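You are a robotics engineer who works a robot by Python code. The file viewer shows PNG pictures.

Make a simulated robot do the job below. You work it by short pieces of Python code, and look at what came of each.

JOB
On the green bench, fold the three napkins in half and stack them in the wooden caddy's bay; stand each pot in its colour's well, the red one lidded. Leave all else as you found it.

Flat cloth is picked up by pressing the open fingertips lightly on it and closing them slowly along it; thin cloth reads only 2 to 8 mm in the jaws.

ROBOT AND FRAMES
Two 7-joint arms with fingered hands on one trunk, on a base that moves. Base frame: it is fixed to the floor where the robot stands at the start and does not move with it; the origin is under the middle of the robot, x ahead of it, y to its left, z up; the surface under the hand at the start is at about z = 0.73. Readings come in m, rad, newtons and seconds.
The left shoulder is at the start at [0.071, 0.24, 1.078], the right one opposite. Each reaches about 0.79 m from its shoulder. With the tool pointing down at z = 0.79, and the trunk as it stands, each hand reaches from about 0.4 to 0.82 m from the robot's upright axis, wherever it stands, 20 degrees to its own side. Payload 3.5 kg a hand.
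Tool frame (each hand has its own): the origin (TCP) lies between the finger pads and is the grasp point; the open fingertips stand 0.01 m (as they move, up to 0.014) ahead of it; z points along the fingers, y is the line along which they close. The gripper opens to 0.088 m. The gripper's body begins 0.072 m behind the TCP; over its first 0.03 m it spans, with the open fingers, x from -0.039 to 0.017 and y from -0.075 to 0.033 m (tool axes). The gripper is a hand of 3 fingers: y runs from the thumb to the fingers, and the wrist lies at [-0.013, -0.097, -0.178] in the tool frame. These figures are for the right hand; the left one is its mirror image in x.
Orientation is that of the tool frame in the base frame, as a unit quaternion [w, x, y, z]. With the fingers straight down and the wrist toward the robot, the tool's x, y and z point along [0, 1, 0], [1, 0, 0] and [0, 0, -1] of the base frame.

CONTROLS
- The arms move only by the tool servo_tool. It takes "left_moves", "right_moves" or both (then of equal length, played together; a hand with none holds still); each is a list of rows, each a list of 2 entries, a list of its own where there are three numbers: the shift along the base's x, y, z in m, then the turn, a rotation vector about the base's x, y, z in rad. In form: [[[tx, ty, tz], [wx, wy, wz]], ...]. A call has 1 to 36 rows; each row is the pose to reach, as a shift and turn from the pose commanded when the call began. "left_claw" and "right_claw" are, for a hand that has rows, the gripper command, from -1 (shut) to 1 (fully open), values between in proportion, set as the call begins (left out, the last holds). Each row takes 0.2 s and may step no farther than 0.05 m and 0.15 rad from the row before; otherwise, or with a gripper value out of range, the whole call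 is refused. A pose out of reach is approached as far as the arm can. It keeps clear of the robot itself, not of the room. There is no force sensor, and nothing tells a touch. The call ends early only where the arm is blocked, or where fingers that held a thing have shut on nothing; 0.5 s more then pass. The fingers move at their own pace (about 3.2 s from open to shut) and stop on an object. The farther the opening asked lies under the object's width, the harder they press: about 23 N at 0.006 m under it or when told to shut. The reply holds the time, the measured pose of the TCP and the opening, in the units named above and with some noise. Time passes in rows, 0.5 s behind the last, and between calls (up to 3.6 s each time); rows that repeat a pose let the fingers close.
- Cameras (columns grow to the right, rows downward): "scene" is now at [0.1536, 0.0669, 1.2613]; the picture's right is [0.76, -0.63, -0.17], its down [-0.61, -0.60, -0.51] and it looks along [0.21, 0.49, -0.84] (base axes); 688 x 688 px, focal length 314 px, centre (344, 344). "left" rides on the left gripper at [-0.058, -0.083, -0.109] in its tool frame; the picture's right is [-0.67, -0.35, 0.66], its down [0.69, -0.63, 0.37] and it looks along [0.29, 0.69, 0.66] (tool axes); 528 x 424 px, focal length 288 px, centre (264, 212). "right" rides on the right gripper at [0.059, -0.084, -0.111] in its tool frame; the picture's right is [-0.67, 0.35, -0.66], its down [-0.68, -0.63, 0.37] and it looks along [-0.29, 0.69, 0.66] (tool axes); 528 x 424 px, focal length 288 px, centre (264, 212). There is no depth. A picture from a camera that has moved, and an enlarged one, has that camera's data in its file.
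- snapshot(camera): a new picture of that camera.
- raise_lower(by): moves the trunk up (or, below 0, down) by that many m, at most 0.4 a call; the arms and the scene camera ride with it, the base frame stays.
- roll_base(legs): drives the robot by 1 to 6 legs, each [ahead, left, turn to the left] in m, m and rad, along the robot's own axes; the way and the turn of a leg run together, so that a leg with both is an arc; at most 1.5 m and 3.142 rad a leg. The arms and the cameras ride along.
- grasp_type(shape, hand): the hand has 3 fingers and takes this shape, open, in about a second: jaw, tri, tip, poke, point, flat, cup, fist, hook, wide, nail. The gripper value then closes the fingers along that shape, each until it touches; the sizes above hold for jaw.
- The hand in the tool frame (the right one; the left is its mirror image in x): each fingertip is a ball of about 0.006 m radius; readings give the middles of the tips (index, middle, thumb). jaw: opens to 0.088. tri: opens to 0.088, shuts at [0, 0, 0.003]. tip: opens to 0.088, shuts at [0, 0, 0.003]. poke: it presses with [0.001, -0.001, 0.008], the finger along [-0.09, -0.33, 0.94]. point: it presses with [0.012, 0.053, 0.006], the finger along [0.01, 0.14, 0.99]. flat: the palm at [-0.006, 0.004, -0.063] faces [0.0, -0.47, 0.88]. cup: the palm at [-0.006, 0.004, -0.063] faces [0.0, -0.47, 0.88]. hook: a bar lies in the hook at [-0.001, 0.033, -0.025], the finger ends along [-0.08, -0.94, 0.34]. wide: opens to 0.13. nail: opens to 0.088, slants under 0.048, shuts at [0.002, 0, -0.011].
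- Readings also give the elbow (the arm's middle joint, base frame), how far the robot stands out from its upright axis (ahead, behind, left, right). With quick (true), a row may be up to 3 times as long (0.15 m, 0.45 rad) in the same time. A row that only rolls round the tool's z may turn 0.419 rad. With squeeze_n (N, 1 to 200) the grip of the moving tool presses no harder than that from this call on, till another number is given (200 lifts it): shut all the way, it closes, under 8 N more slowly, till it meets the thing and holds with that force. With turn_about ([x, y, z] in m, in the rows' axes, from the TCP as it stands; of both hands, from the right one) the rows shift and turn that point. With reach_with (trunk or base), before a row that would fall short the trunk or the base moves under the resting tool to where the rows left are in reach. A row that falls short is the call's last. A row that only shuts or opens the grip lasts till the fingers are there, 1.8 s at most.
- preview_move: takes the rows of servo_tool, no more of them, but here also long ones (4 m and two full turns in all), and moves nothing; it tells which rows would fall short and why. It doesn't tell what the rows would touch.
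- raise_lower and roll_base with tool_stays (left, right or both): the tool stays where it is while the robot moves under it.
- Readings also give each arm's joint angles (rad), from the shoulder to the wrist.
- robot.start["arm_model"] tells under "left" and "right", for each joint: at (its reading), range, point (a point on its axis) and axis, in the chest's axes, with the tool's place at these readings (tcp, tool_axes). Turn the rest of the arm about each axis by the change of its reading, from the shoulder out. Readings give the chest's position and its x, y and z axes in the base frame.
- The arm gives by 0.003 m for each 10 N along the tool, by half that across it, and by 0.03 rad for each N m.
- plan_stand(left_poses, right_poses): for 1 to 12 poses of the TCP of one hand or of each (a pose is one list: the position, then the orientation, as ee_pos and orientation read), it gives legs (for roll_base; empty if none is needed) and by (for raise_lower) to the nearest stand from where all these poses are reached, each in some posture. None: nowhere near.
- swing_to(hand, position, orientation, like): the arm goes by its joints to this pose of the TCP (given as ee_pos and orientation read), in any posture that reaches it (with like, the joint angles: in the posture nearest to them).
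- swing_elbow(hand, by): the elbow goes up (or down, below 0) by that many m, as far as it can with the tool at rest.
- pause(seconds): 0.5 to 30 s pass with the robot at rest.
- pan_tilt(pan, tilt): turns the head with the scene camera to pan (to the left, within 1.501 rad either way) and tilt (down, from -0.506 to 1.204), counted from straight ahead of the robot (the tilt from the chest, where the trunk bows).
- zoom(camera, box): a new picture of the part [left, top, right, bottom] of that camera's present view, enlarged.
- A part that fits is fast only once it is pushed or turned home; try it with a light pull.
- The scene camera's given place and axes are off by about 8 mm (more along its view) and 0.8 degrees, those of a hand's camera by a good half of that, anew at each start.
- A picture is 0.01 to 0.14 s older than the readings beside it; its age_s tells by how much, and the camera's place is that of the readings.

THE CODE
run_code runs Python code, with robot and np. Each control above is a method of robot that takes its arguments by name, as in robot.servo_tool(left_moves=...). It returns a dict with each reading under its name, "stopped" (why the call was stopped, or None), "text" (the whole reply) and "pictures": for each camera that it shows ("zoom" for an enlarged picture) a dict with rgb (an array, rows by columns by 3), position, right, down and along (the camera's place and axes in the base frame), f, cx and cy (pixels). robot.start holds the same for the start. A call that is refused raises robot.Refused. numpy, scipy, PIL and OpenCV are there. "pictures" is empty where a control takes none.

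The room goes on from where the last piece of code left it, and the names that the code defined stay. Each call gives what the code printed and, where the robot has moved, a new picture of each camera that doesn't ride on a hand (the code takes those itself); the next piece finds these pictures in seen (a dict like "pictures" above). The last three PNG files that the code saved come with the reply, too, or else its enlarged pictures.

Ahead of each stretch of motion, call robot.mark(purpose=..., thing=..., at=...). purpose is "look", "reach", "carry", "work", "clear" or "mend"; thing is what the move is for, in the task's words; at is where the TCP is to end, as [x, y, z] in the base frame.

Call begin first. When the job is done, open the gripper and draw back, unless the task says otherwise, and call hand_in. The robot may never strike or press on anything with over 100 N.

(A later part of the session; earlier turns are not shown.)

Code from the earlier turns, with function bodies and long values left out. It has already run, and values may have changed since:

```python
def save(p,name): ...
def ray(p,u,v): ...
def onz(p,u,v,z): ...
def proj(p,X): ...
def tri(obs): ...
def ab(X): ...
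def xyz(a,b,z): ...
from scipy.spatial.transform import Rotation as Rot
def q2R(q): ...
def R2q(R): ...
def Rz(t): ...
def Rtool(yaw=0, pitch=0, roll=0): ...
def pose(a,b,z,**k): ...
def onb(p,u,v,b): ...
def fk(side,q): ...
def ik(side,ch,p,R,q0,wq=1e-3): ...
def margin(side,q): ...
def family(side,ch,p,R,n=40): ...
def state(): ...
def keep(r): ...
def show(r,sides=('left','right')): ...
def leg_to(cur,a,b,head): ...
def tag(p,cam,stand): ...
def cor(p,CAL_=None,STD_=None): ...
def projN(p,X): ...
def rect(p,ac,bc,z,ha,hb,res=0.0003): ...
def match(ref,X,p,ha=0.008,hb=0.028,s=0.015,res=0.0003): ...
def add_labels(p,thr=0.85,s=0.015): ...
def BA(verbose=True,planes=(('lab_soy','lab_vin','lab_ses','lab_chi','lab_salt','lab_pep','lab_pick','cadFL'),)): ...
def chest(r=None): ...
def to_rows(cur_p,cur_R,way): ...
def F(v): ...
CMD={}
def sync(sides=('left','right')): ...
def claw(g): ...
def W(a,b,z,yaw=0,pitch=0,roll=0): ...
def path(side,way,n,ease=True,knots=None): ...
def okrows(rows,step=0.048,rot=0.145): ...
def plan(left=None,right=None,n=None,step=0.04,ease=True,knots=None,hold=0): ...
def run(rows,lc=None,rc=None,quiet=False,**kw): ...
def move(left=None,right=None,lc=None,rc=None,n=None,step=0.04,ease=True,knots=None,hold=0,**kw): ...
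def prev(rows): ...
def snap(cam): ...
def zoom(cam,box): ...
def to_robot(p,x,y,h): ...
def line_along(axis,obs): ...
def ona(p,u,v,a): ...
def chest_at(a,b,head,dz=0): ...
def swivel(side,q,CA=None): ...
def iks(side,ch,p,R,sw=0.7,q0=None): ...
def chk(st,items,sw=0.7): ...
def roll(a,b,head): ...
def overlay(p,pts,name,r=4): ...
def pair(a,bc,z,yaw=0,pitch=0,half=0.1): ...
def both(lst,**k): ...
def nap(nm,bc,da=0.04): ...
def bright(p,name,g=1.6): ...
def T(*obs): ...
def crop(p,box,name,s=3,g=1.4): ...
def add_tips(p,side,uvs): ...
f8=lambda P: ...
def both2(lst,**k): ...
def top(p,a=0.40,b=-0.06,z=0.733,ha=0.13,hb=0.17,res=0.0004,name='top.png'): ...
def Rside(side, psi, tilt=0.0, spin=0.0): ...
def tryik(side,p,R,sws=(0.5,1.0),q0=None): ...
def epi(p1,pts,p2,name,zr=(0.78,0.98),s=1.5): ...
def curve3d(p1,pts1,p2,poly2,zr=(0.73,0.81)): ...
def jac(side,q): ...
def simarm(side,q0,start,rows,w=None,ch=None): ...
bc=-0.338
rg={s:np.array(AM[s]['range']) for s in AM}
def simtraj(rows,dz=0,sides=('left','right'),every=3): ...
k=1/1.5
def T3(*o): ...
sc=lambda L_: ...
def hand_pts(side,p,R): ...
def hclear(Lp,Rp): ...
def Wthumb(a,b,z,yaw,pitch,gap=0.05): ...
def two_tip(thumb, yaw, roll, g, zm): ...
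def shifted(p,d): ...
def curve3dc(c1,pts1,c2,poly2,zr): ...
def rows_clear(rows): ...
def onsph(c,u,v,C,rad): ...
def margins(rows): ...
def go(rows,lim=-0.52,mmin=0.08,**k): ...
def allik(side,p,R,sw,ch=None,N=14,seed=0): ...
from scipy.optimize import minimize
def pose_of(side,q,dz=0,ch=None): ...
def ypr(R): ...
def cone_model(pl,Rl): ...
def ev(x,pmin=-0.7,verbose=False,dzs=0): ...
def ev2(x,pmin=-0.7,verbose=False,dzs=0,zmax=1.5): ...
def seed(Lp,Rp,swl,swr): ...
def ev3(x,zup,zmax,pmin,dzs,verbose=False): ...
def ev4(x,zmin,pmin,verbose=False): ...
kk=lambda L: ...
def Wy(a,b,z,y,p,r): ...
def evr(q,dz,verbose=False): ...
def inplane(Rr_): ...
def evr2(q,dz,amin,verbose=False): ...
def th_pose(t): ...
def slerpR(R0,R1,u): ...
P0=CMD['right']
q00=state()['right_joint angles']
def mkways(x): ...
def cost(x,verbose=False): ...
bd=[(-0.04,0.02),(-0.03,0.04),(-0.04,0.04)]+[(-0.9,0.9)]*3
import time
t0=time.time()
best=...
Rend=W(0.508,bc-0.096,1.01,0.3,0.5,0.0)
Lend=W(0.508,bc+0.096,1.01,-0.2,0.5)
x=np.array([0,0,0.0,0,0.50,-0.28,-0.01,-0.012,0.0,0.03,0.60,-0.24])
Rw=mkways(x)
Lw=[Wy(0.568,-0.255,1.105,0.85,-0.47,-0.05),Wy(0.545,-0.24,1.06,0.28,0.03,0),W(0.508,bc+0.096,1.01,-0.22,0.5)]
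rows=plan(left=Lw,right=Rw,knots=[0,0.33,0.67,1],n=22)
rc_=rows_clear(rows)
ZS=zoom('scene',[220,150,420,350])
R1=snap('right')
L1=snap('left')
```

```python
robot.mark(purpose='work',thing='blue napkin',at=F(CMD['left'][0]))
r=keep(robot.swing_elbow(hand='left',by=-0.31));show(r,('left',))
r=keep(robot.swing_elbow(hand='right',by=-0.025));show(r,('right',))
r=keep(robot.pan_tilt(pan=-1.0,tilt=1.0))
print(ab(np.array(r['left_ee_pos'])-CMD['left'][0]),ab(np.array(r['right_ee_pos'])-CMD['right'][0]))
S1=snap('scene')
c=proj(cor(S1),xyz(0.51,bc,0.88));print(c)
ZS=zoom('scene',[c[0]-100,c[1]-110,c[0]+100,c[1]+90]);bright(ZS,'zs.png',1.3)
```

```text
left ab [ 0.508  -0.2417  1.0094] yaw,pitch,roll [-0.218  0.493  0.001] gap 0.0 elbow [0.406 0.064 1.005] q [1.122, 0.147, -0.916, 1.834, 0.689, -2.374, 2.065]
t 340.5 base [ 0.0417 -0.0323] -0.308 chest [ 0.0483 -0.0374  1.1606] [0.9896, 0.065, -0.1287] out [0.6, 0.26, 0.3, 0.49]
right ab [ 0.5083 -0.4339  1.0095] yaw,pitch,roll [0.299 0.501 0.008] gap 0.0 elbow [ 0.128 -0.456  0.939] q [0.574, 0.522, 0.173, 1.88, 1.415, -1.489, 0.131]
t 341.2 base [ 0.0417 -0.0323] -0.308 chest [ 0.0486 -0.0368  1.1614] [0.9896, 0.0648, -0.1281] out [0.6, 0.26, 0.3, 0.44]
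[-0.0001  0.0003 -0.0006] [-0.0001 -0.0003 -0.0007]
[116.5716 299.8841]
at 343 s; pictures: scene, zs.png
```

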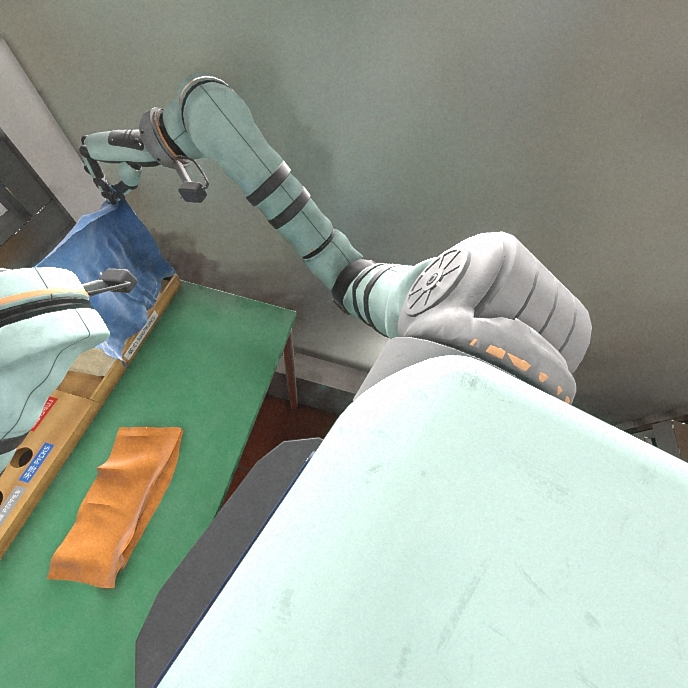

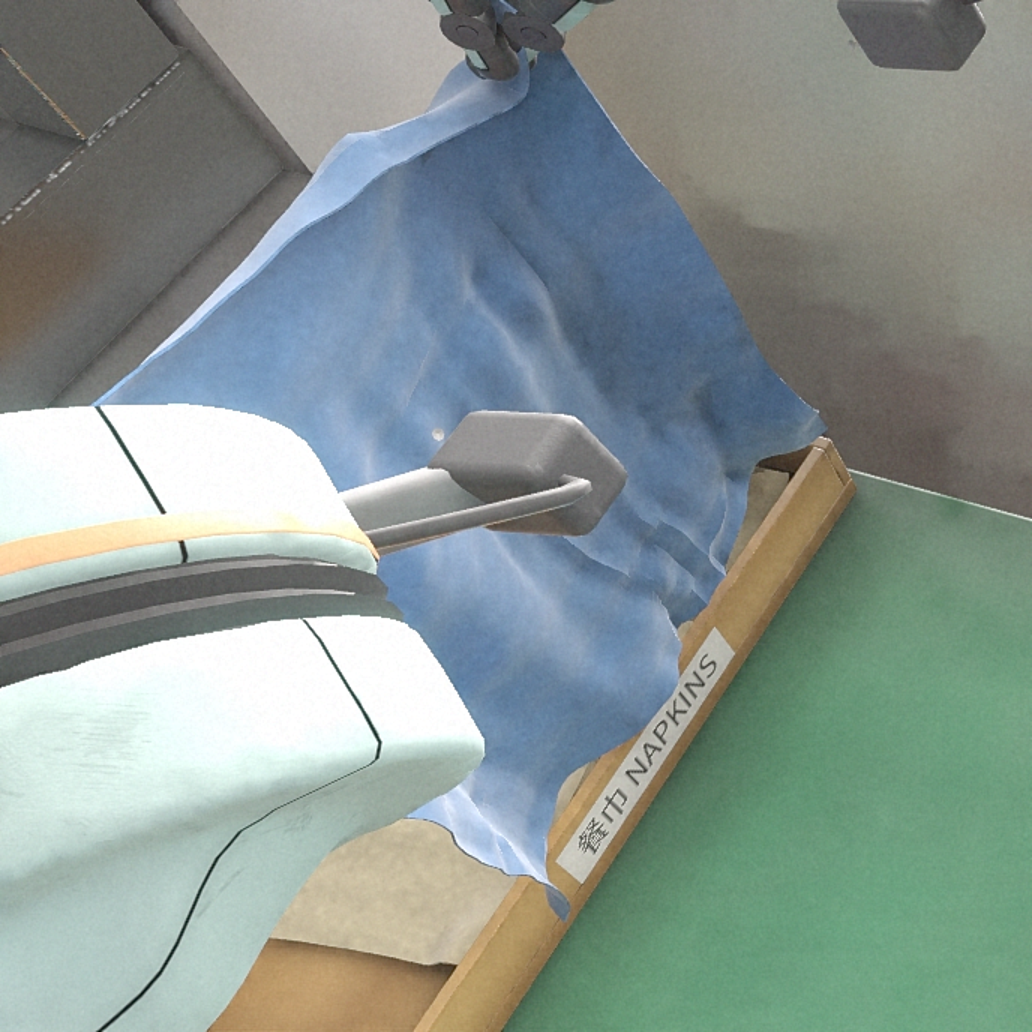

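```python
Z1=zoom('scene',[115,265,190,375]);bright(Z1,'zs.png',1.5)
Z2=zoom('right',[0,300,160,424]);bright(Z2,'zr.png',1.5)
Z3=zoom('left',[230,190,528,424]);bright(Z3,'zl.png',1.3)
```

```text
at 343 s; pictures: zs.png, zr.png, zl.png
```

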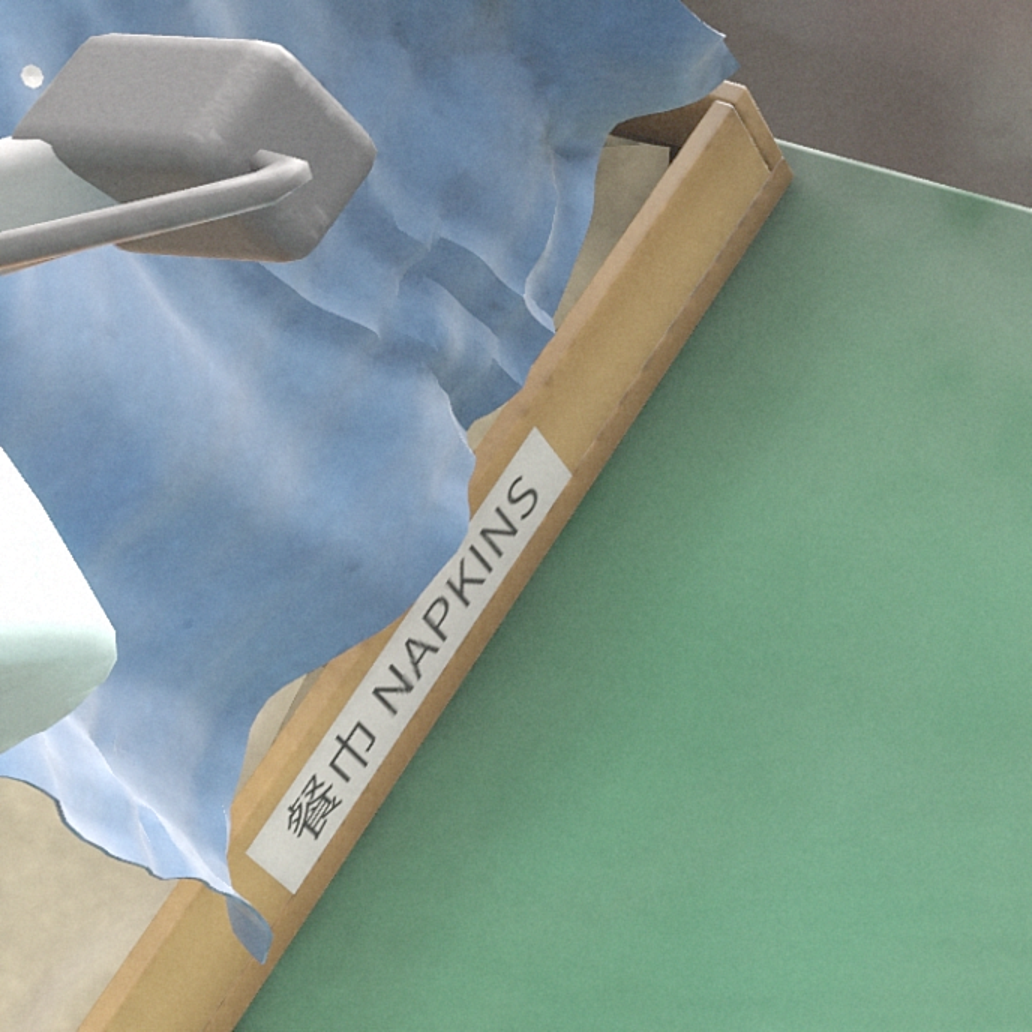

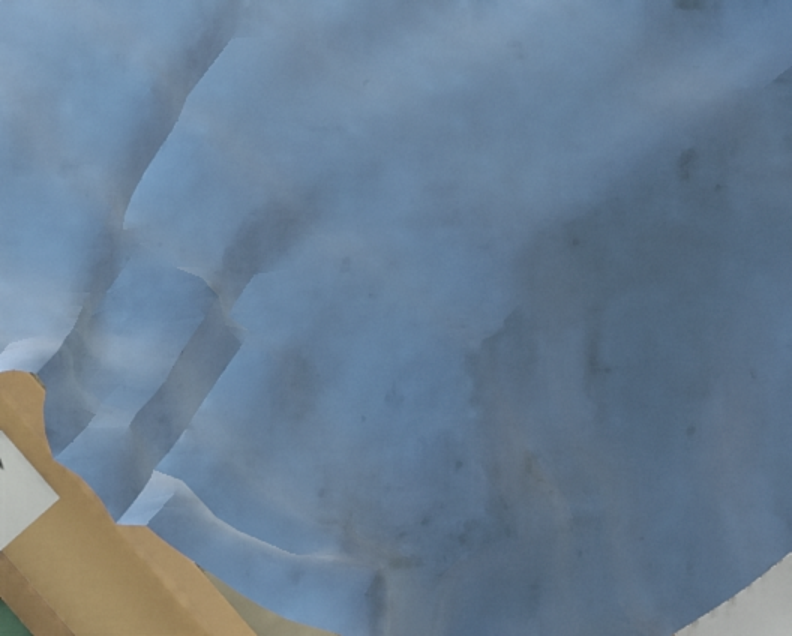

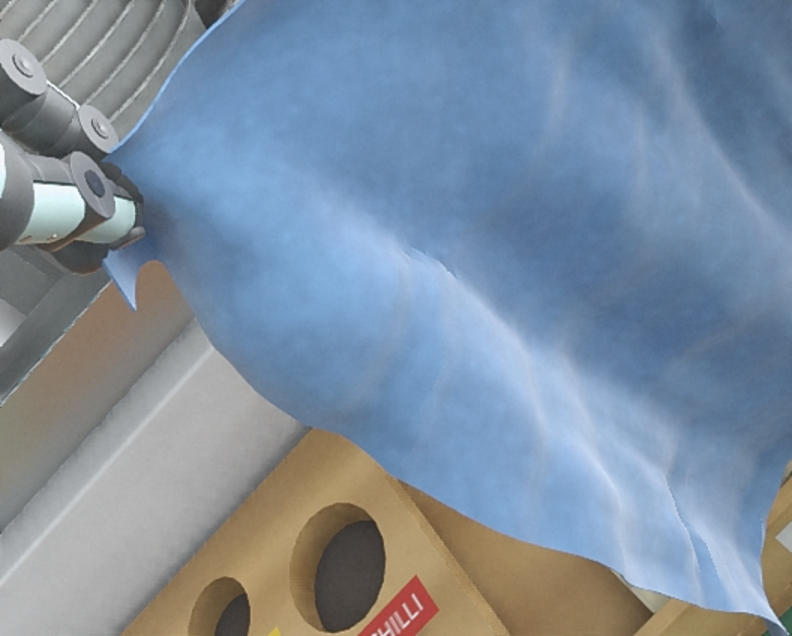

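```python
for nm,(u,v) in dict(right=(735,60),left=(265,958),mid=(470,500)).items():
    for z in (0.78,0.79): print(nm,z,np.round(ab(onz(cor(Z1),u*k,v*k,z)),3))
T3((Z1,228,893),(Z3,765,612))
h=0.098
lst=[(0.510,bc,0.975,0.5,h,-0.2,0.3),(0.52,bc,0.95,0.5,h,-0.2,0.3),(0.60,bc,0.914,0.5,h,-0.2,0.3),(0.672,bc,0.864,0.5,h,-0.2,0.28)]
rows=both2(lst,n=20);simtraj(rows,every=3)
```

```text
right 0.78 [ 0.528 -0.488  0.78 ]
right 0.79 [ 0.52  -0.482  0.79 ]
left 0.78 [ 0.498 -0.26   0.78 ]
left 0.79 [ 0.491 -0.258  0.79 ]
mid 0.78 [ 0.518 -0.364  0.78 ]
mid 0.79 [ 0.511 -0.36   0.79 ]
[ 0.4983 -0.2664  0.7979] 4.5
left 0 [ 0.508 -0.242  1.004] [ 1.12  0.15 -0.94  1.83  0.67 -2.36  2.08] [0.405 0.064 1.005] m 0.51
left 3 [ 0.51  -0.24   0.975] [ 1.09  0.17 -1.    1.8   0.63 -2.3   2.11] [0.404 0.072 0.998] m 0.56
left 6 [ 0.527 -0.24   0.943] [ 1.1   0.22 -1.08  1.73  0.57 -2.15  2.13] [0.412 0.083 1.002] m 0.62
left 9 [ 0.569 -0.24   0.926] [ 1.16  0.28 -1.13  1.61  0.54 -1.94  2.09] [0.426 0.091 1.021] m 0.69
left 12 [ 0.612 -0.24   0.907] [ 1.21  0.31 -1.18  1.46  0.49 -1.73  2.05] [0.434 0.092 1.035] m 0.71
left 15 [ 0.644 -0.24   0.886] [ 1.24  0.3  -1.24  1.3   0.44 -1.54  2.03] [0.436 0.087 1.042] m 0.71
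left 18 [ 0.667 -0.24   0.868] [ 1.26  0.28 -1.28  1.16  0.4  -1.4   2.01] [0.434 0.078 1.044] m 0.68
left 19 [ 0.672 -0.24   0.864] [ 1.27  0.27 -1.28  1.12  0.39 -1.37  2.01] [0.433 0.076 1.044] m 0.67
right 0 [ 0.508 -0.435  1.004] [ 0.56  0.52  0.17  1.88  1.4  -1.48  0.12] [ 0.125 -0.456  0.935] m 0.64
right 3 [ 0.51  -0.436  0.975] [ 0.52  0.47  0.17  1.84  1.37 -1.42  0.02] [ 0.118 -0.445  0.923] m 0.67
right 6 [ 0.527 -0.436  0.943] [ 0.52  0.42  0.16  1.75  1.32 -1.35 -0.1 ] [ 0.123 -0.43   0.916] m 0.77
right 9 [ 0.569 -0.436  0.926] [ 0.62  0.37  0.14  1.55  1.27 -1.26 -0.22] [ 0.155 -0.42   0.925] m 0.77
right 12 [ 0.612 -0.436  0.907] [ 0.73  0.33  0.13  1.32  1.24 -1.16 -0.36] [ 0.187 -0.411  0.941] m 0.73
right 15 [ 0.644 -0.436  0.886] [ 0.82  0.3   0.13  1.09  1.23 -1.04 -0.52] [ 0.213 -0.402  0.958] m 0.7
right 18 [ 0.667 -0.436  0.868] [ 0.91  0.28  0.14  0.89  1.25 -0.94 -0.67] [ 0.234 -0.396  0.976] m 0.68
right 19 [ 0.672 -0.436  0.864] [ 0.93  0.28  0.14  0.83  1.26 -0.92 -0.71] [ 0.24  -0.395  0.981] m 0.68
at 343 s; pictures: none, as the robot has not moved
```

```python
def both3(lst,**kw):
    # rows of (a,b,z,pitch,half,yawL,yawR,daR,dzR)
    L=[W(a,b+h,z,yl,p) for a,b,z,p,h,yl,yr,da,dz in lst];R=[W(a+da,b-h,z+dz,yr,p) for a,b,z,p,h,yl,yr,da,dz in lst]
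    mid=[(CMD['left'][0]+CMD['right'][0])/2]+[(l[0]+r[0])/2 for l,r in zip(L,R)]
    d=np.linalg.norm(np.diff(mid,axis=0),axis=1)+1e-4
    return plan(left=L,right=R,knots=np.r_[0,np.cumsum(d)]/d.sum(),**kw)
b0=-0.325;h=0.098
lst=[(0.508,b0,0.98,0.5,h,-0.2,0.3,0,-0.009),(0.52,b0,0.955,0.5,h,-0.2,0.3,0,-0.009),(0.60,b0,0.917,0.5,h,-0.2,0.3,0,-0.009),(0.668,b0,0.868,0.5,h,-0.2,0.28,0,-0.009)]
rows=both3(lst,n=22)
robot.mark(purpose='work',thing='blue napkin',at=F(xyz(0.668,b0+h,0.868)))
r=go(rows)
S1=snap('scene');c=proj(cor(S1),xyz(0.6,bc,0.78));ZS=zoom('scene',[max(0,c[0]-90),c[1]-100,max(0,c[0]-90)+180,c[1]+80]);bright(ZS,'zs.png',1.3)
R1=snap('right');bright(R1,'r.png',1.3);L1=snap('left');bright(L1,'l.png',1.3)
```

```text
{'left': ('margin 0.49', 'elbow b min 0.065', [1.24, 0.32, -1.26, 1.22, 0.4, -1.42, 2.01]), 'right': ('margin 0.62', 'elbow b min -0.456', [0.89, 0.26, 0.12, 0.9, 1.23, -0.91, -0.67])}
left rows 22 err mm [-0.6 -0.  -0.3] tips [[-0.006, 0.0014, 0.0024], [0.0092, -0.0025, 0.0027], [-0.0008, -0.0022, 0.0026]]
right rows 22 err mm [-0.1  0.7 -1.2] tips [[0.0051, -0.0033, 0.0011], [-0.0099, 0.001, 0.0058], [-0.0021, -0.0039, 0.002]]
left ab [ 0.6674 -0.227   0.8677] yaw,pitch,roll [-0.201  0.495 -0.002] gap 0.0 elbow [0.437 0.095 1.039] q [1.236, 0.325, -1.253, 1.225, 0.396, -1.424, 1.998]
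right ab [ 0.6679 -0.4223  0.8578] yaw,pitch,roll [0.284 0.5   0.004] gap 0.0 elbow [ 0.232 -0.389  0.971] q [0.894, 0.267, 0.103, 0.901, 1.25, -0.906, -0.668]
t 347.6 base [ 0.0417 -0.0323] -0.308 chest [ 0.0496 -0.037   1.1607] [0.9894, 0.0649, -0.1296] out [0.75, 0.26, 0.32, 0.34]
left joints allow a turn about the tool's z of : [2.094, -1.047]
right joints allow a turn about the tool's z of : [2.094, -0.349]
at 348 s; pictures: scene, zs.png, r.png, l.png
```

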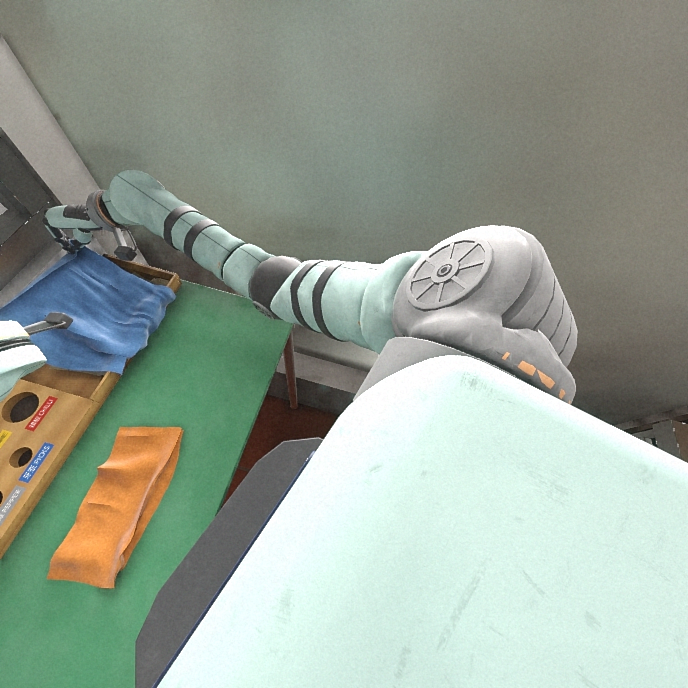

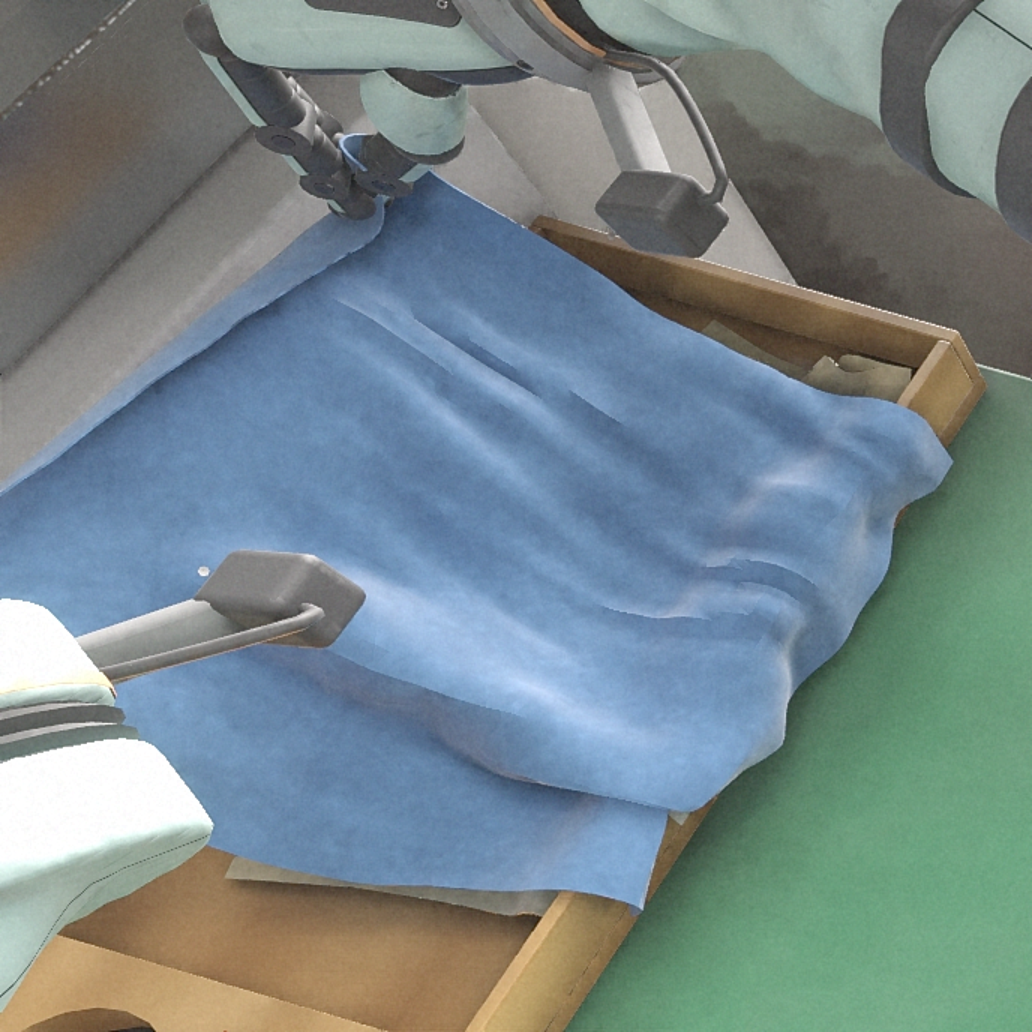

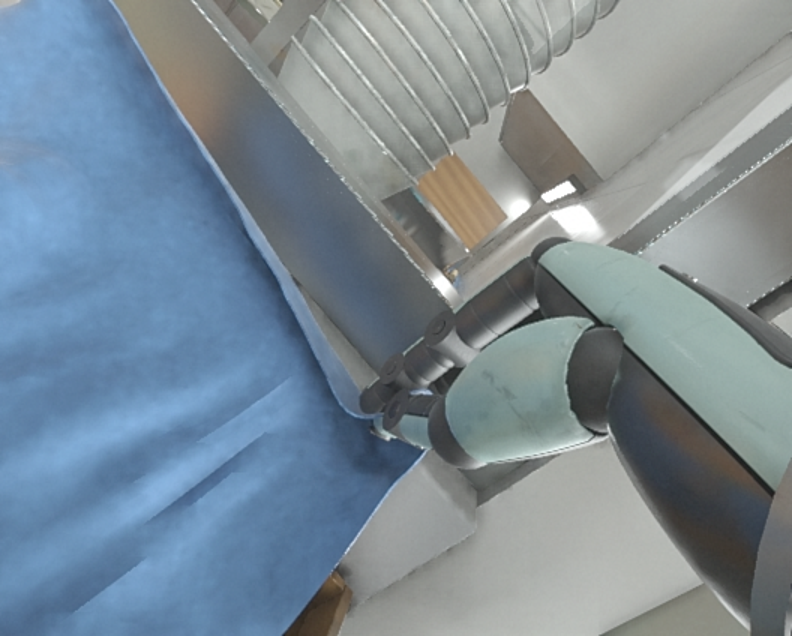

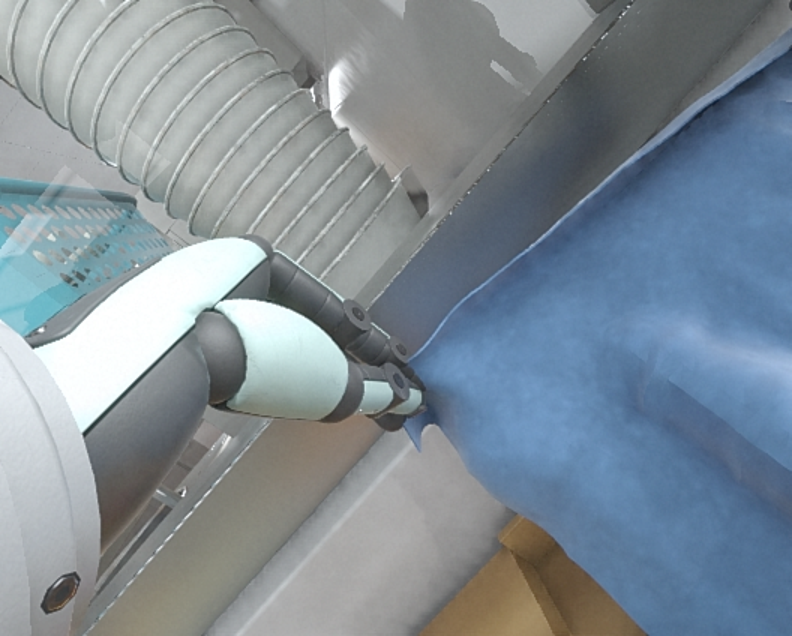

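```python
for nm,(u,v,z) in dict(leftc=(642,910,0.761),pleat_in=(667,812,0.761),pleat_top=(700,808,0.78),h2=(783,745,0.765),h3=(790,700,0.755),h4=(850,635,0.745),h5=(888,570,0.745),h6=(900,510,0.755),rightc=(951,463,0.755),redge=(905,405,0.762),wall_r=(950,340,0.76),wall_l=(560,897,0.76),beigeL=(226,879,0.74),beigeL2=(545,915,0.742),ledge=(400,887,0.75)).items():
    print(nm,np.round(ab(onz(cor(ZS),u*k,v*k,z)),3))
```

```text
leftc [ 0.508 -0.249  0.761]
pleat_in [ 0.521 -0.282  0.761]
pleat_top [ 0.499 -0.281  0.78 ]
h2 [ 0.497 -0.314  0.765]
h3 [ 0.511 -0.333  0.755]
h4 [ 0.513 -0.367  0.745]
h5 [ 0.515 -0.396  0.745]
h6 [ 0.517 -0.416  0.755]
rightc [ 0.511 -0.441  0.755]
redge [ 0.535 -0.455  0.762]
wall_r [ 0.537 -0.49   0.76 ]
wall_l [ 0.535 -0.245  0.76 ]
beigeL [ 0.65  -0.223  0.74 ]
beigeL2 [ 0.549 -0.242  0.742]
ledge [ 0.59  -0.235  0.75 ]
at 348 s; pictures: none, as the robot has not moved
```

```python
b0=-0.347
rows=both3([(0.676,b0+0.004,0.868,0.5,h,-0.3,0.27,0,-0.007),(0.689,b0,0.874,0.5,h,-0.35,0.25,0,-0.004)],n=8)
simtraj(rows,every=7)
robot.mark(purpose='work',thing='blue napkin',at=F(xyz(0.689,b0+h,0.874)))
r=go(rows)
def bayshot(name='zs.png',g=1.3):
    S1=snap('scene');c=proj(cor(S1),xyz(0.6,bc,0.78));x0=max(0,c[0]-90);Z=zoom('scene',[x0,c[1]-100,x0+190,c[1]+90]);bright(Z,name,g);return Z
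ZS=bayshot()
```

```text
left 0 [ 0.669 -0.231  0.868] [ 1.24  0.32 -1.26  1.22  0.39 -1.4   1.99] [0.439 0.092 1.041] m 0.72
left 7 [ 0.689 -0.249  0.874] [ 1.31  0.33 -1.32  1.11  0.37 -1.13  1.87] [0.445 0.086 1.059] m 0.73
right 0 [ 0.669 -0.427  0.859] [ 0.9   0.27  0.1   0.89  1.25 -0.9  -0.67] [ 0.234 -0.393  0.971] m 0.67
right 7 [ 0.689 -0.445  0.87 ] [ 1.02  0.29  0.13  0.7   1.28 -0.85 -0.76] [ 0.257 -0.397  1.002] m 0.66
{'left': ('margin 0.72', 'elbow b min 0.086', [1.31, 0.33, -1.32, 1.11, 0.37, -1.13, 1.87]), 'right': ('margin 0.66', 'elbow b min -0.398', [1.02, 0.29, 0.13, 0.7, 1.28, -0.85, -0.76])}
left rows 8 err mm [-0.   0.3 -0.7] tips [[-0.006, 0.0014, 0.0024], [0.0092, -0.0025, 0.0027], [-0.0008, -0.0022, 0.0026]]
right rows 8 err mm [ 1.1  0.4 -1.9] tips [[0.0051, -0.0033, 0.0011], [-0.0106, 0.0019, 0.0052], [-0.0021, -0.0039, 0.002]]
left ab [ 0.689  -0.2487  0.8733] yaw,pitch,roll [-0.345  0.493 -0.   ] gap 0.0 elbow [0.444 0.087 1.057] q [1.304, 0.325, -1.304, 1.108, 0.37, -1.141, 1.859]
right ab [ 0.6901 -0.4446  0.8681] yaw,pitch,roll [0.257 0.498 0.006] gap 0.0 elbow [ 0.258 -0.395  1.006] q [1.028, 0.295, 0.136, 0.668, 1.302, -0.855, -0.796]
t 349.9 base [ 0.0417 -0.0323] -0.308 chest [ 0.0498 -0.0371  1.1607] [0.9894, 0.0649, -0.1297] out [0.77, 0.26, 0.31, 0.36]
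left joints allow a turn about the tool's z of : [1.571, -0.873]
right joints allow a turn about the tool's z of : [1.745, -0.175]
at 350 s; pictures: scene, zs.png
```

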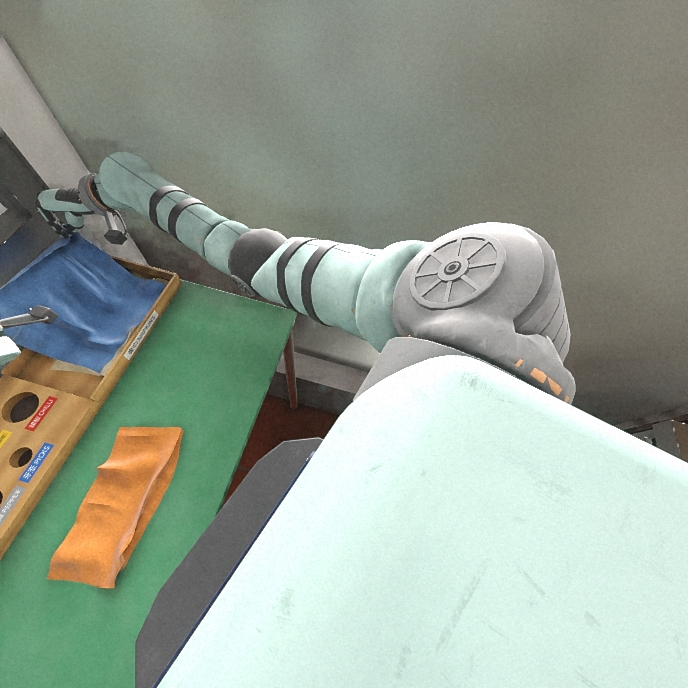

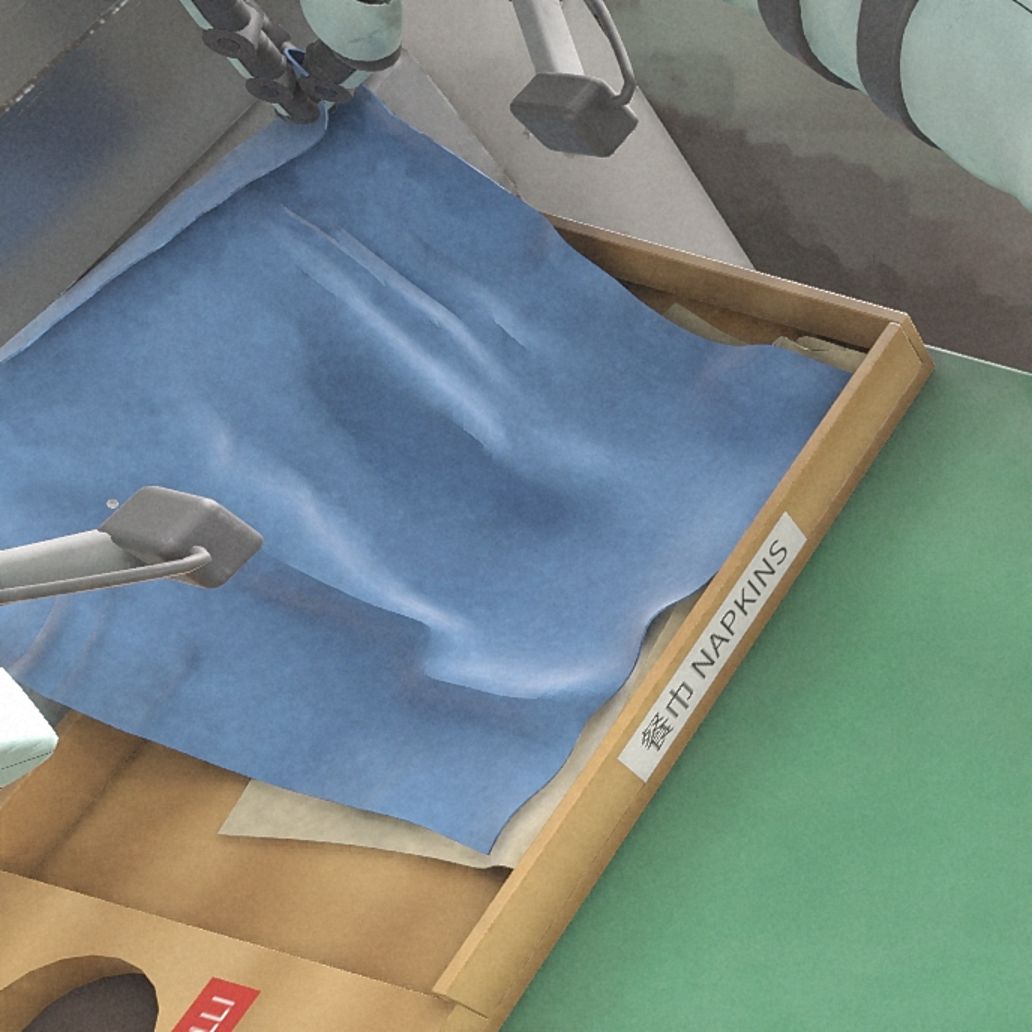

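```python
for nm,(u,v,z) in dict(leftc=(490,855,0.745),h1=(530,800,0.746),h2=(590,725,0.75),h3=(640,650,0.755),h4=(665,607,0.755),h5=(715,575,0.747),redge=(853,372,0.747),redge2=(770,345,0.755),redge3=(700,335,0.745),ledge=(400,822,0.745),ledge2=(250,778,0.755),wall=(893,322,0.76),wall2=(512,868,0.76)).items():
    print(nm,np.round(ab(onz(cor(ZS),u*k,v*k,z)),3))
R1=snap('right');bright(R1,'r.png',1.3);L1=snap('left');bright(L1,'l.png',1.3)
```

```text
leftc [ 0.557 -0.243  0.745]
h1 [ 0.556 -0.265  0.746]
h2 [ 0.552 -0.295  0.75 ]
h3 [ 0.549 -0.326  0.755]
h4 [ 0.551 -0.345  0.755]
h5 [ 0.548 -0.366  0.747]
redge [ 0.55  -0.468  0.747]
redge2 [ 0.581 -0.465  0.755]
redge3 [ 0.617 -0.465  0.745]
ledge [ 0.592 -0.244  0.745]
ledge2 [ 0.639 -0.242  0.755]
wall [ 0.539 -0.489  0.76 ]
wall2 [ 0.537 -0.238  0.76 ]
at 350 s; pictures: r.png, l.png
```

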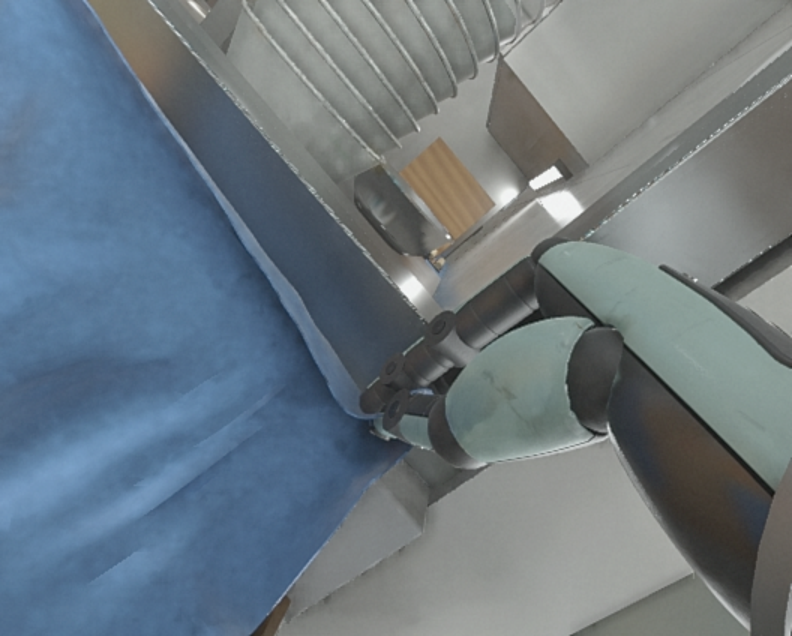

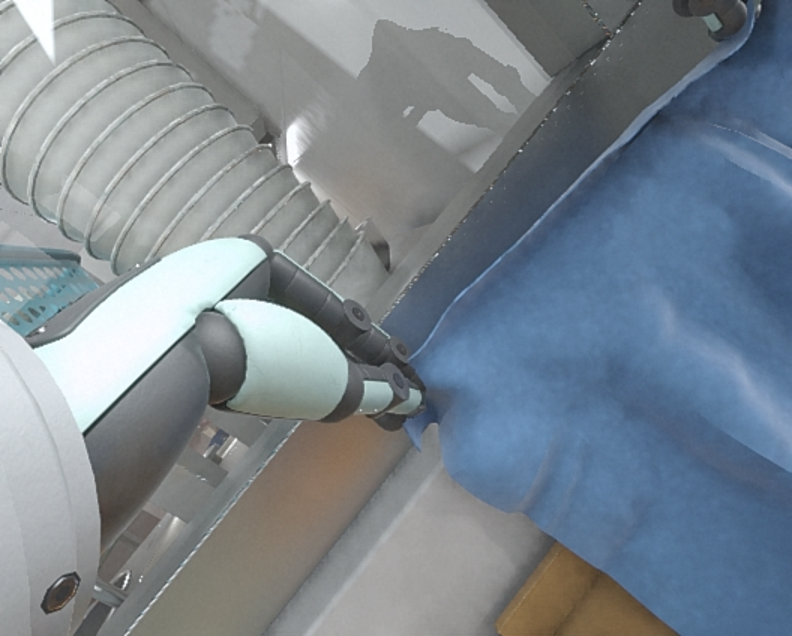

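```python
b0=-0.351
lst=[(0.695,b0,0.85,0.5,h,-0.3,0.25,-0.004,-0.005),(0.688,b0,0.832,0.5,h,-0.22,0.26,-0.008,-0.004),(0.655,b0,0.819,0.5,h,-0.1,0.3,-0.01,-0.002),(0.62,b0,0.801,0.5,h,0.0,0.35,-0.01,0),(0.596,b0,0.784,0.5,h,0.08,0.38,-0.01,0)]
rows=both3(lst,n=18)
simtraj(rows,every=4);print(min(c for c,d in rows_clear(rows)))
robot.mark(purpose='work',thing='blue napkin',at=F(xyz(0.596,b0+h,0.784)))
r=go(rows)
ZS=bayshot();R1=snap('right');bright(R1,'r.png',1.3);L1=snap('left');bright(L1,'l.png',1.3)
```

```text
left 0 [ 0.691 -0.25   0.87 ] [ 1.3   0.31 -1.31  1.08  0.35 -1.12  1.86] [0.443 0.082 1.056] m 0.72
left 4 [ 0.693 -0.253  0.841] [ 1.28  0.21 -1.32  0.92  0.3  -1.12  1.93] [0.426 0.057 1.042] m 0.61
left 8 [ 0.661 -0.253  0.821] [ 1.22  0.11 -1.27  0.9   0.29 -1.37  2.08] [0.406 0.04  1.02 ] m 0.51
left 12 [ 0.624 -0.253  0.803] [ 1.15  0.03 -1.23  0.91  0.28 -1.57  2.2 ] [0.384 0.028 1.   ] m 0.43
left 16 [ 0.6   -0.253  0.787] [ 1.11 -0.06 -1.22  0.84  0.26 -1.67  2.29] [0.364 0.014 0.989] m 0.34
left 17 [ 0.596 -0.253  0.784] [ 1.11 -0.07 -1.21  0.83  0.26 -1.68  2.3 ] [0.36  0.011 0.988] m 0.33
right 0 [ 0.69  -0.446  0.865] [ 1.03  0.29  0.14  0.64  1.3  -0.83 -0.83] [ 0.26  -0.397  1.006] m 0.61
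right 4 [ 0.688 -0.449  0.836] [ 1.08  0.28  0.2   0.46  1.4  -0.79 -1.05] [ 0.268 -0.395  1.016] m 0.43
right 8 [ 0.651 -0.449  0.819] [ 0.88  0.28  0.17  0.76  1.38 -0.89 -0.91] [ 0.228 -0.398  0.968] m 0.68
right 12 [ 0.614 -0.449  0.803] [ 0.75  0.29  0.17  0.93  1.43 -0.99 -0.89] [ 0.196 -0.401  0.94 ] m 0.69
right 16 [ 0.59  -0.449  0.787] [ 0.67  0.29  0.18  0.99  1.48 -1.03 -0.92] [ 0.176 -0.401  0.926] m 0.69
right 17 [ 0.586 -0.449  0.784] [ 0.66  0.29  0.18  1.    1.49 -1.04 -0.93] [ 0.173 -0.4    0.924] m 0.69
0.085
{'left': ('margin 0.33', 'elbow b min 0.011', [1.11, -0.07, -1.21, 0.83, 0.26, -1.68, 2.3]), 'right': ('margin 0.43', 'elbow b min -0.401', [0.66, 0.29, 0.18, 1.0, 1.49, -1.04, -0.93])}
left rows 18 err mm [-0.2  0.1 -0.2] tips [[-0.006, 0.0019, 0.0039], [0.0079, -0.0041, 0.0006], [-0.0008, -0.0022, 0.0026]]
right rows 18 err mm [-0.1 -0.4 -0.7] tips [[0.0051, -0.0033, 0.0011], [-0.0104, 0.0007, 0.0048], [-0.0021, -0.0039, 0.002]]
left ab [ 0.5958 -0.2529  0.7838] yaw,pitch,roll [0.076 0.497 0.006] gap 0.0 elbow [0.368 0.011 0.998] q [1.159, -0.056, -1.318, 0.826, 0.375, -1.695, 2.354]
right ab [ 0.5859 -0.4494  0.7833] yaw,pitch,roll [0.371 0.499 0.004] gap 0.0 elbow [ 0.172 -0.398  0.925] q [0.658, 0.291, 0.183, 1.005, 1.484, -1.033, -0.916]
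t 353.7 base [ 0.0417 -0.0323] -0.308 chest [ 0.0487 -0.0377  1.1606] [0.9895, 0.065, -0.1291] out [0.68, 0.26, 0.31, 0.41]
left joints allow a turn about the tool's z of : [1.92, -0.175]
right joints allow a turn about the tool's z of : [1.222, -0.524]
at 354 s; pictures: scene, zs.png, r.png, l.png
```

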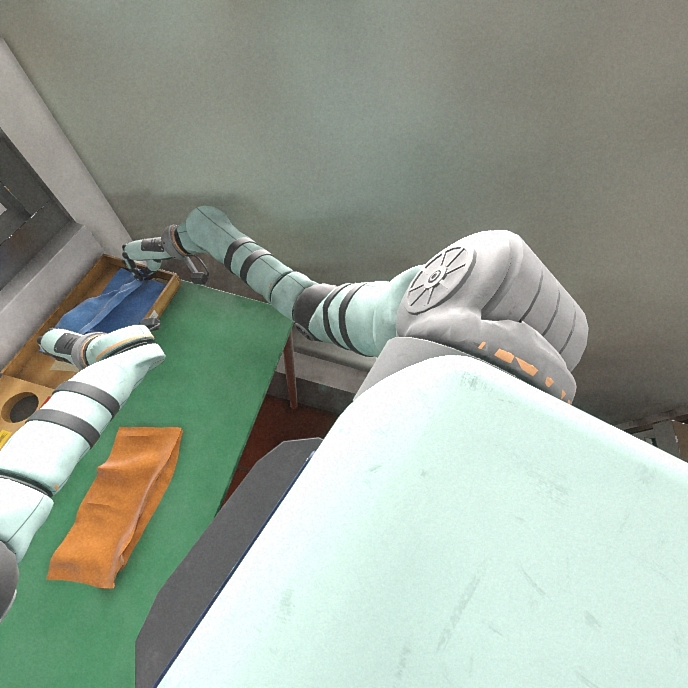

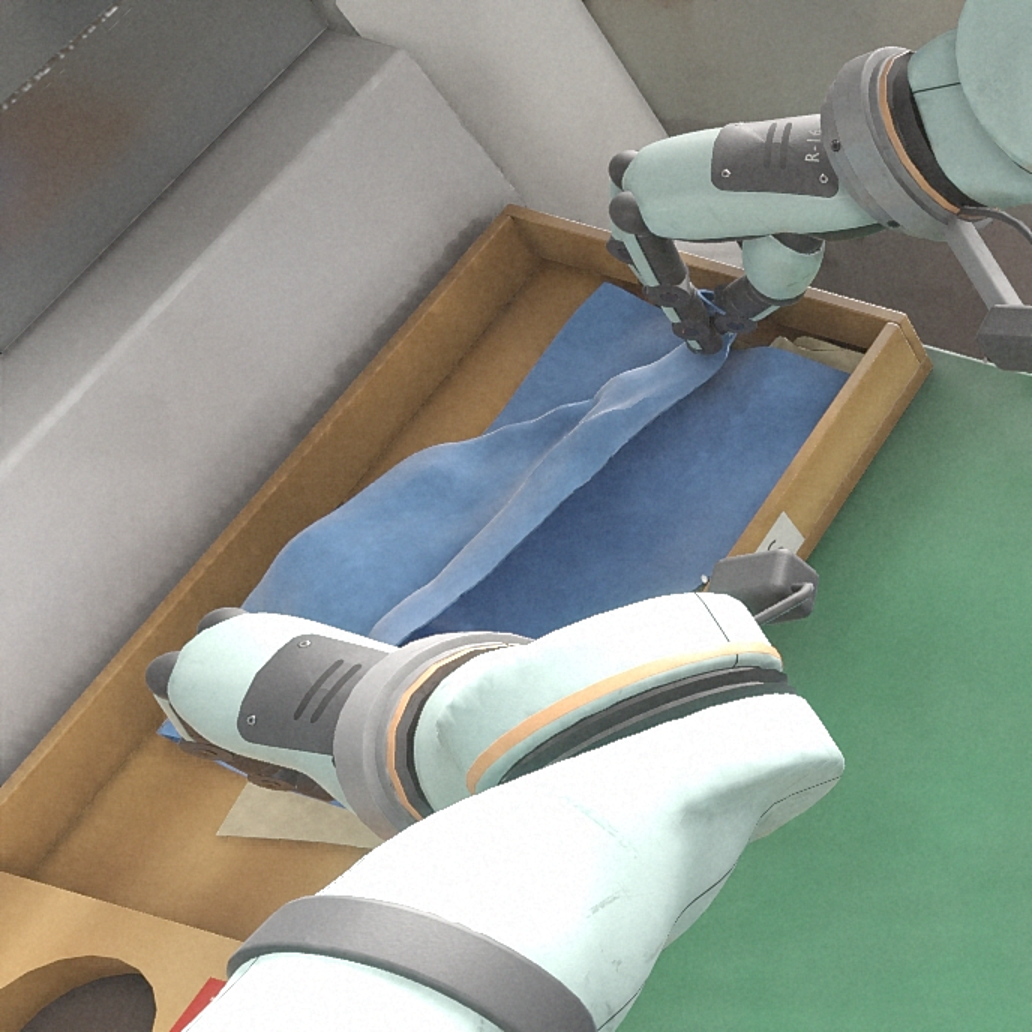

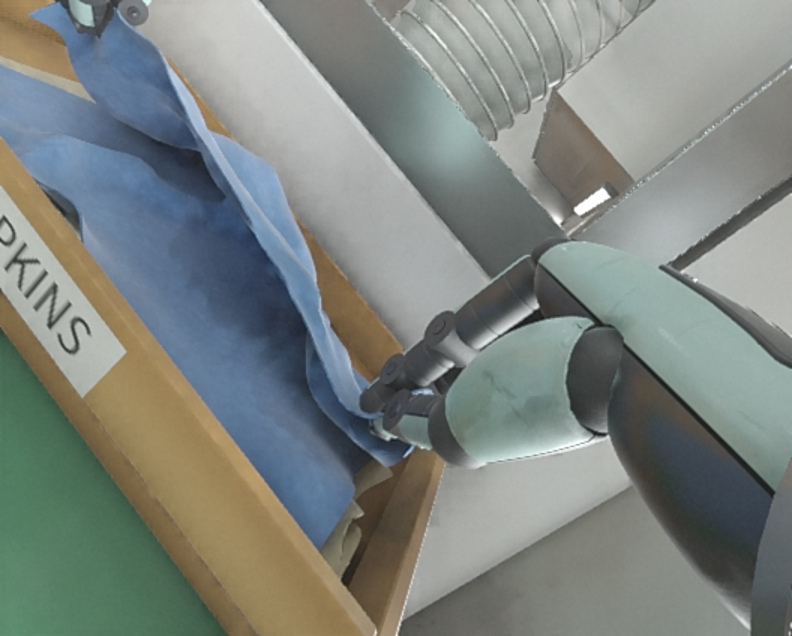

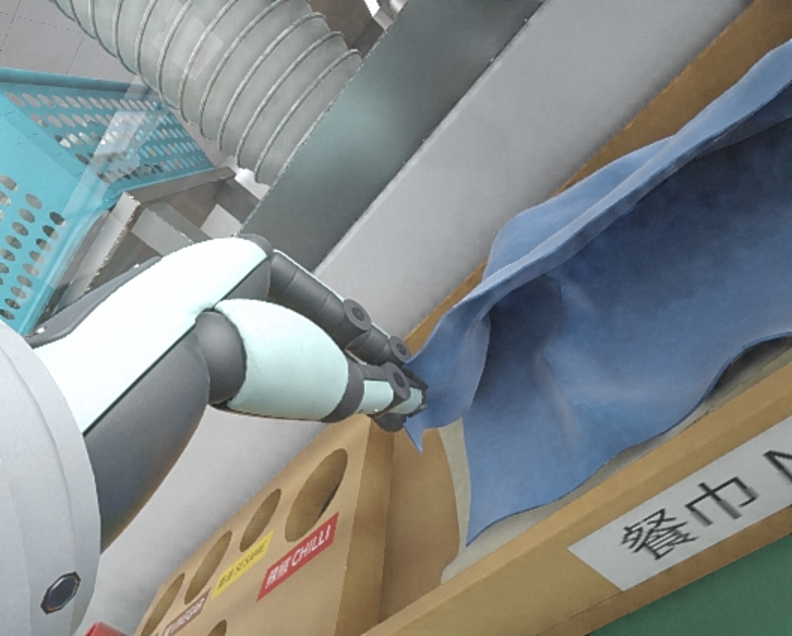

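```python
for nm,(u,v,z) in dict(foldR=(605,282,0.745),foldR2=(530,375,0.745),foldR3=(484,435,0.745),loop1=(420,453,0.775),loop2=(290,540,0.775),loop3=(243,608,0.76),foldL=(158,733,0.745),redge=(850,374,0.747)).items():
    print(nm,np.round(ab(onz(cor(ZS),u*k,v*k,z)),3))
print('top edge');curve3d(ZS,kk([(722,365),(680,402),(630,440),(580,490),(520,545),(460,597),(410,637)]),R1,kk([(365,415),(335,385),(310,335),(285,280),(250,225),(215,165),(185,115),(165,70),(130,25)]),zr=(0.74,0.81))
print('hem left corner');T3((L1,467,545),(R1,0,95)) if False else None
print(np.round(ab(onz(cor(L1),467*k,545*k,0.745)),3))
```

```text
foldR [ 0.665 -0.477  0.745]
foldR2 [ 0.664 -0.426  0.745]
foldR3 [ 0.663 -0.395  0.745]
loop1 [ 0.651 -0.367  0.775]
loop2 [ 0.668 -0.321  0.775]
loop3 [ 0.679 -0.297  0.76 ]
foldL [ 0.686 -0.249  0.745]
redge [ 0.55  -0.467  0.747]
top edge
(481, 243) [ 0.5742 -0.4382  0.7765] 0.2
(453, 268) [ 0.5783 -0.4174  0.777 ] 0.4
(420, 293) [ 0.5821 -0.3944  0.7805] 0.5
(387, 327) [ 0.5835 -0.3683  0.783 ] 0.3
(347, 363) [ 0.5866 -0.3403  0.7855] 0.3
(307, 398) [ 0.591  -0.3151  0.787 ] 0.4
(273, 425) [ 0.5925 -0.295   0.7915] 0.3
hem left corner
[ 0.557 -0.245  0.745]
at 354 s; pictures: none, as the robot has not moved
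```

```python
rows=both3([(0.576,b0,0.775,0.5,h,0.05,0.36,-0.011,0)],n=5)
robot.mark(purpose='work',thing='blue napkin',at=F(xyz(0.576,b0+h,0.775)))
r=go(rows)
ZS=bayshot();R1=snap('right');bright(R1,'r.png',1.3);L1=snap('left');bright(L1,'l.png',1.3)
for nm,(u,v,z) in dict(foldR=(605,282,0.745),foldL=(158,733,0.745)).items(): print(nm,np.round(ab(onz(cor(ZS),u*k,v*k,z)),3))
```

```text
{'left': ('margin 0.35', 'elbow b min 0.010', [1.11, -0.04, -1.33, 0.91, 0.36, -1.74, 2.38]), 'right': ('margin 0.69', 'elbow b min -0.400', [0.58, 0.29, 0.18, 1.11, 1.47, -1.03, -0.89])}
left rows 5 err mm [-0.   0.3 -0.8] tips [[-0.006, 0.0019, 0.0039], [0.0079, -0.0041, 0.0006], [-0.0008, -0.0022, 0.0026]]
right rows 5 err mm [-0.2 -0.6 -0.9] tips [[0.0051, -0.0033, 0.0011], [-0.0104, 0.0007, 0.0048], [-0.0021, -0.0039, 0.002]]
left ab [ 0.576  -0.2527  0.7742] yaw,pitch,roll [0.055 0.498 0.002] gap 0.0 elbow [0.372 0.014 1.002] q [1.18, -0.037, -1.454, 0.894, 0.49, -1.745, 2.459]
right ab [ 0.5648 -0.4496  0.7741] yaw,pitch,roll [0.357 0.501 0.004] gap 0.0 elbow [ 0.15  -0.394  0.912] q [0.578, 0.286, 0.185, 1.098, 1.477, -1.03, -0.897]
t 355.5 base [ 0.0417 -0.0323] -0.308 chest [ 0.0484 -0.0372  1.1613] [0.9896, 0.0649, -0.1282] out [0.66, 0.26, 0.31, 0.41]
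left joints allow a turn about the tool's z of : [2.618, -0.349]
right joints allow a turn about the tool's z of : [1.047, -0.873]
foldR [ 0.665 -0.475  0.745]
foldL [ 0.686 -0.248  0.745]
at 355 s; pictures: scene, zs.png, r.png, l.png
```

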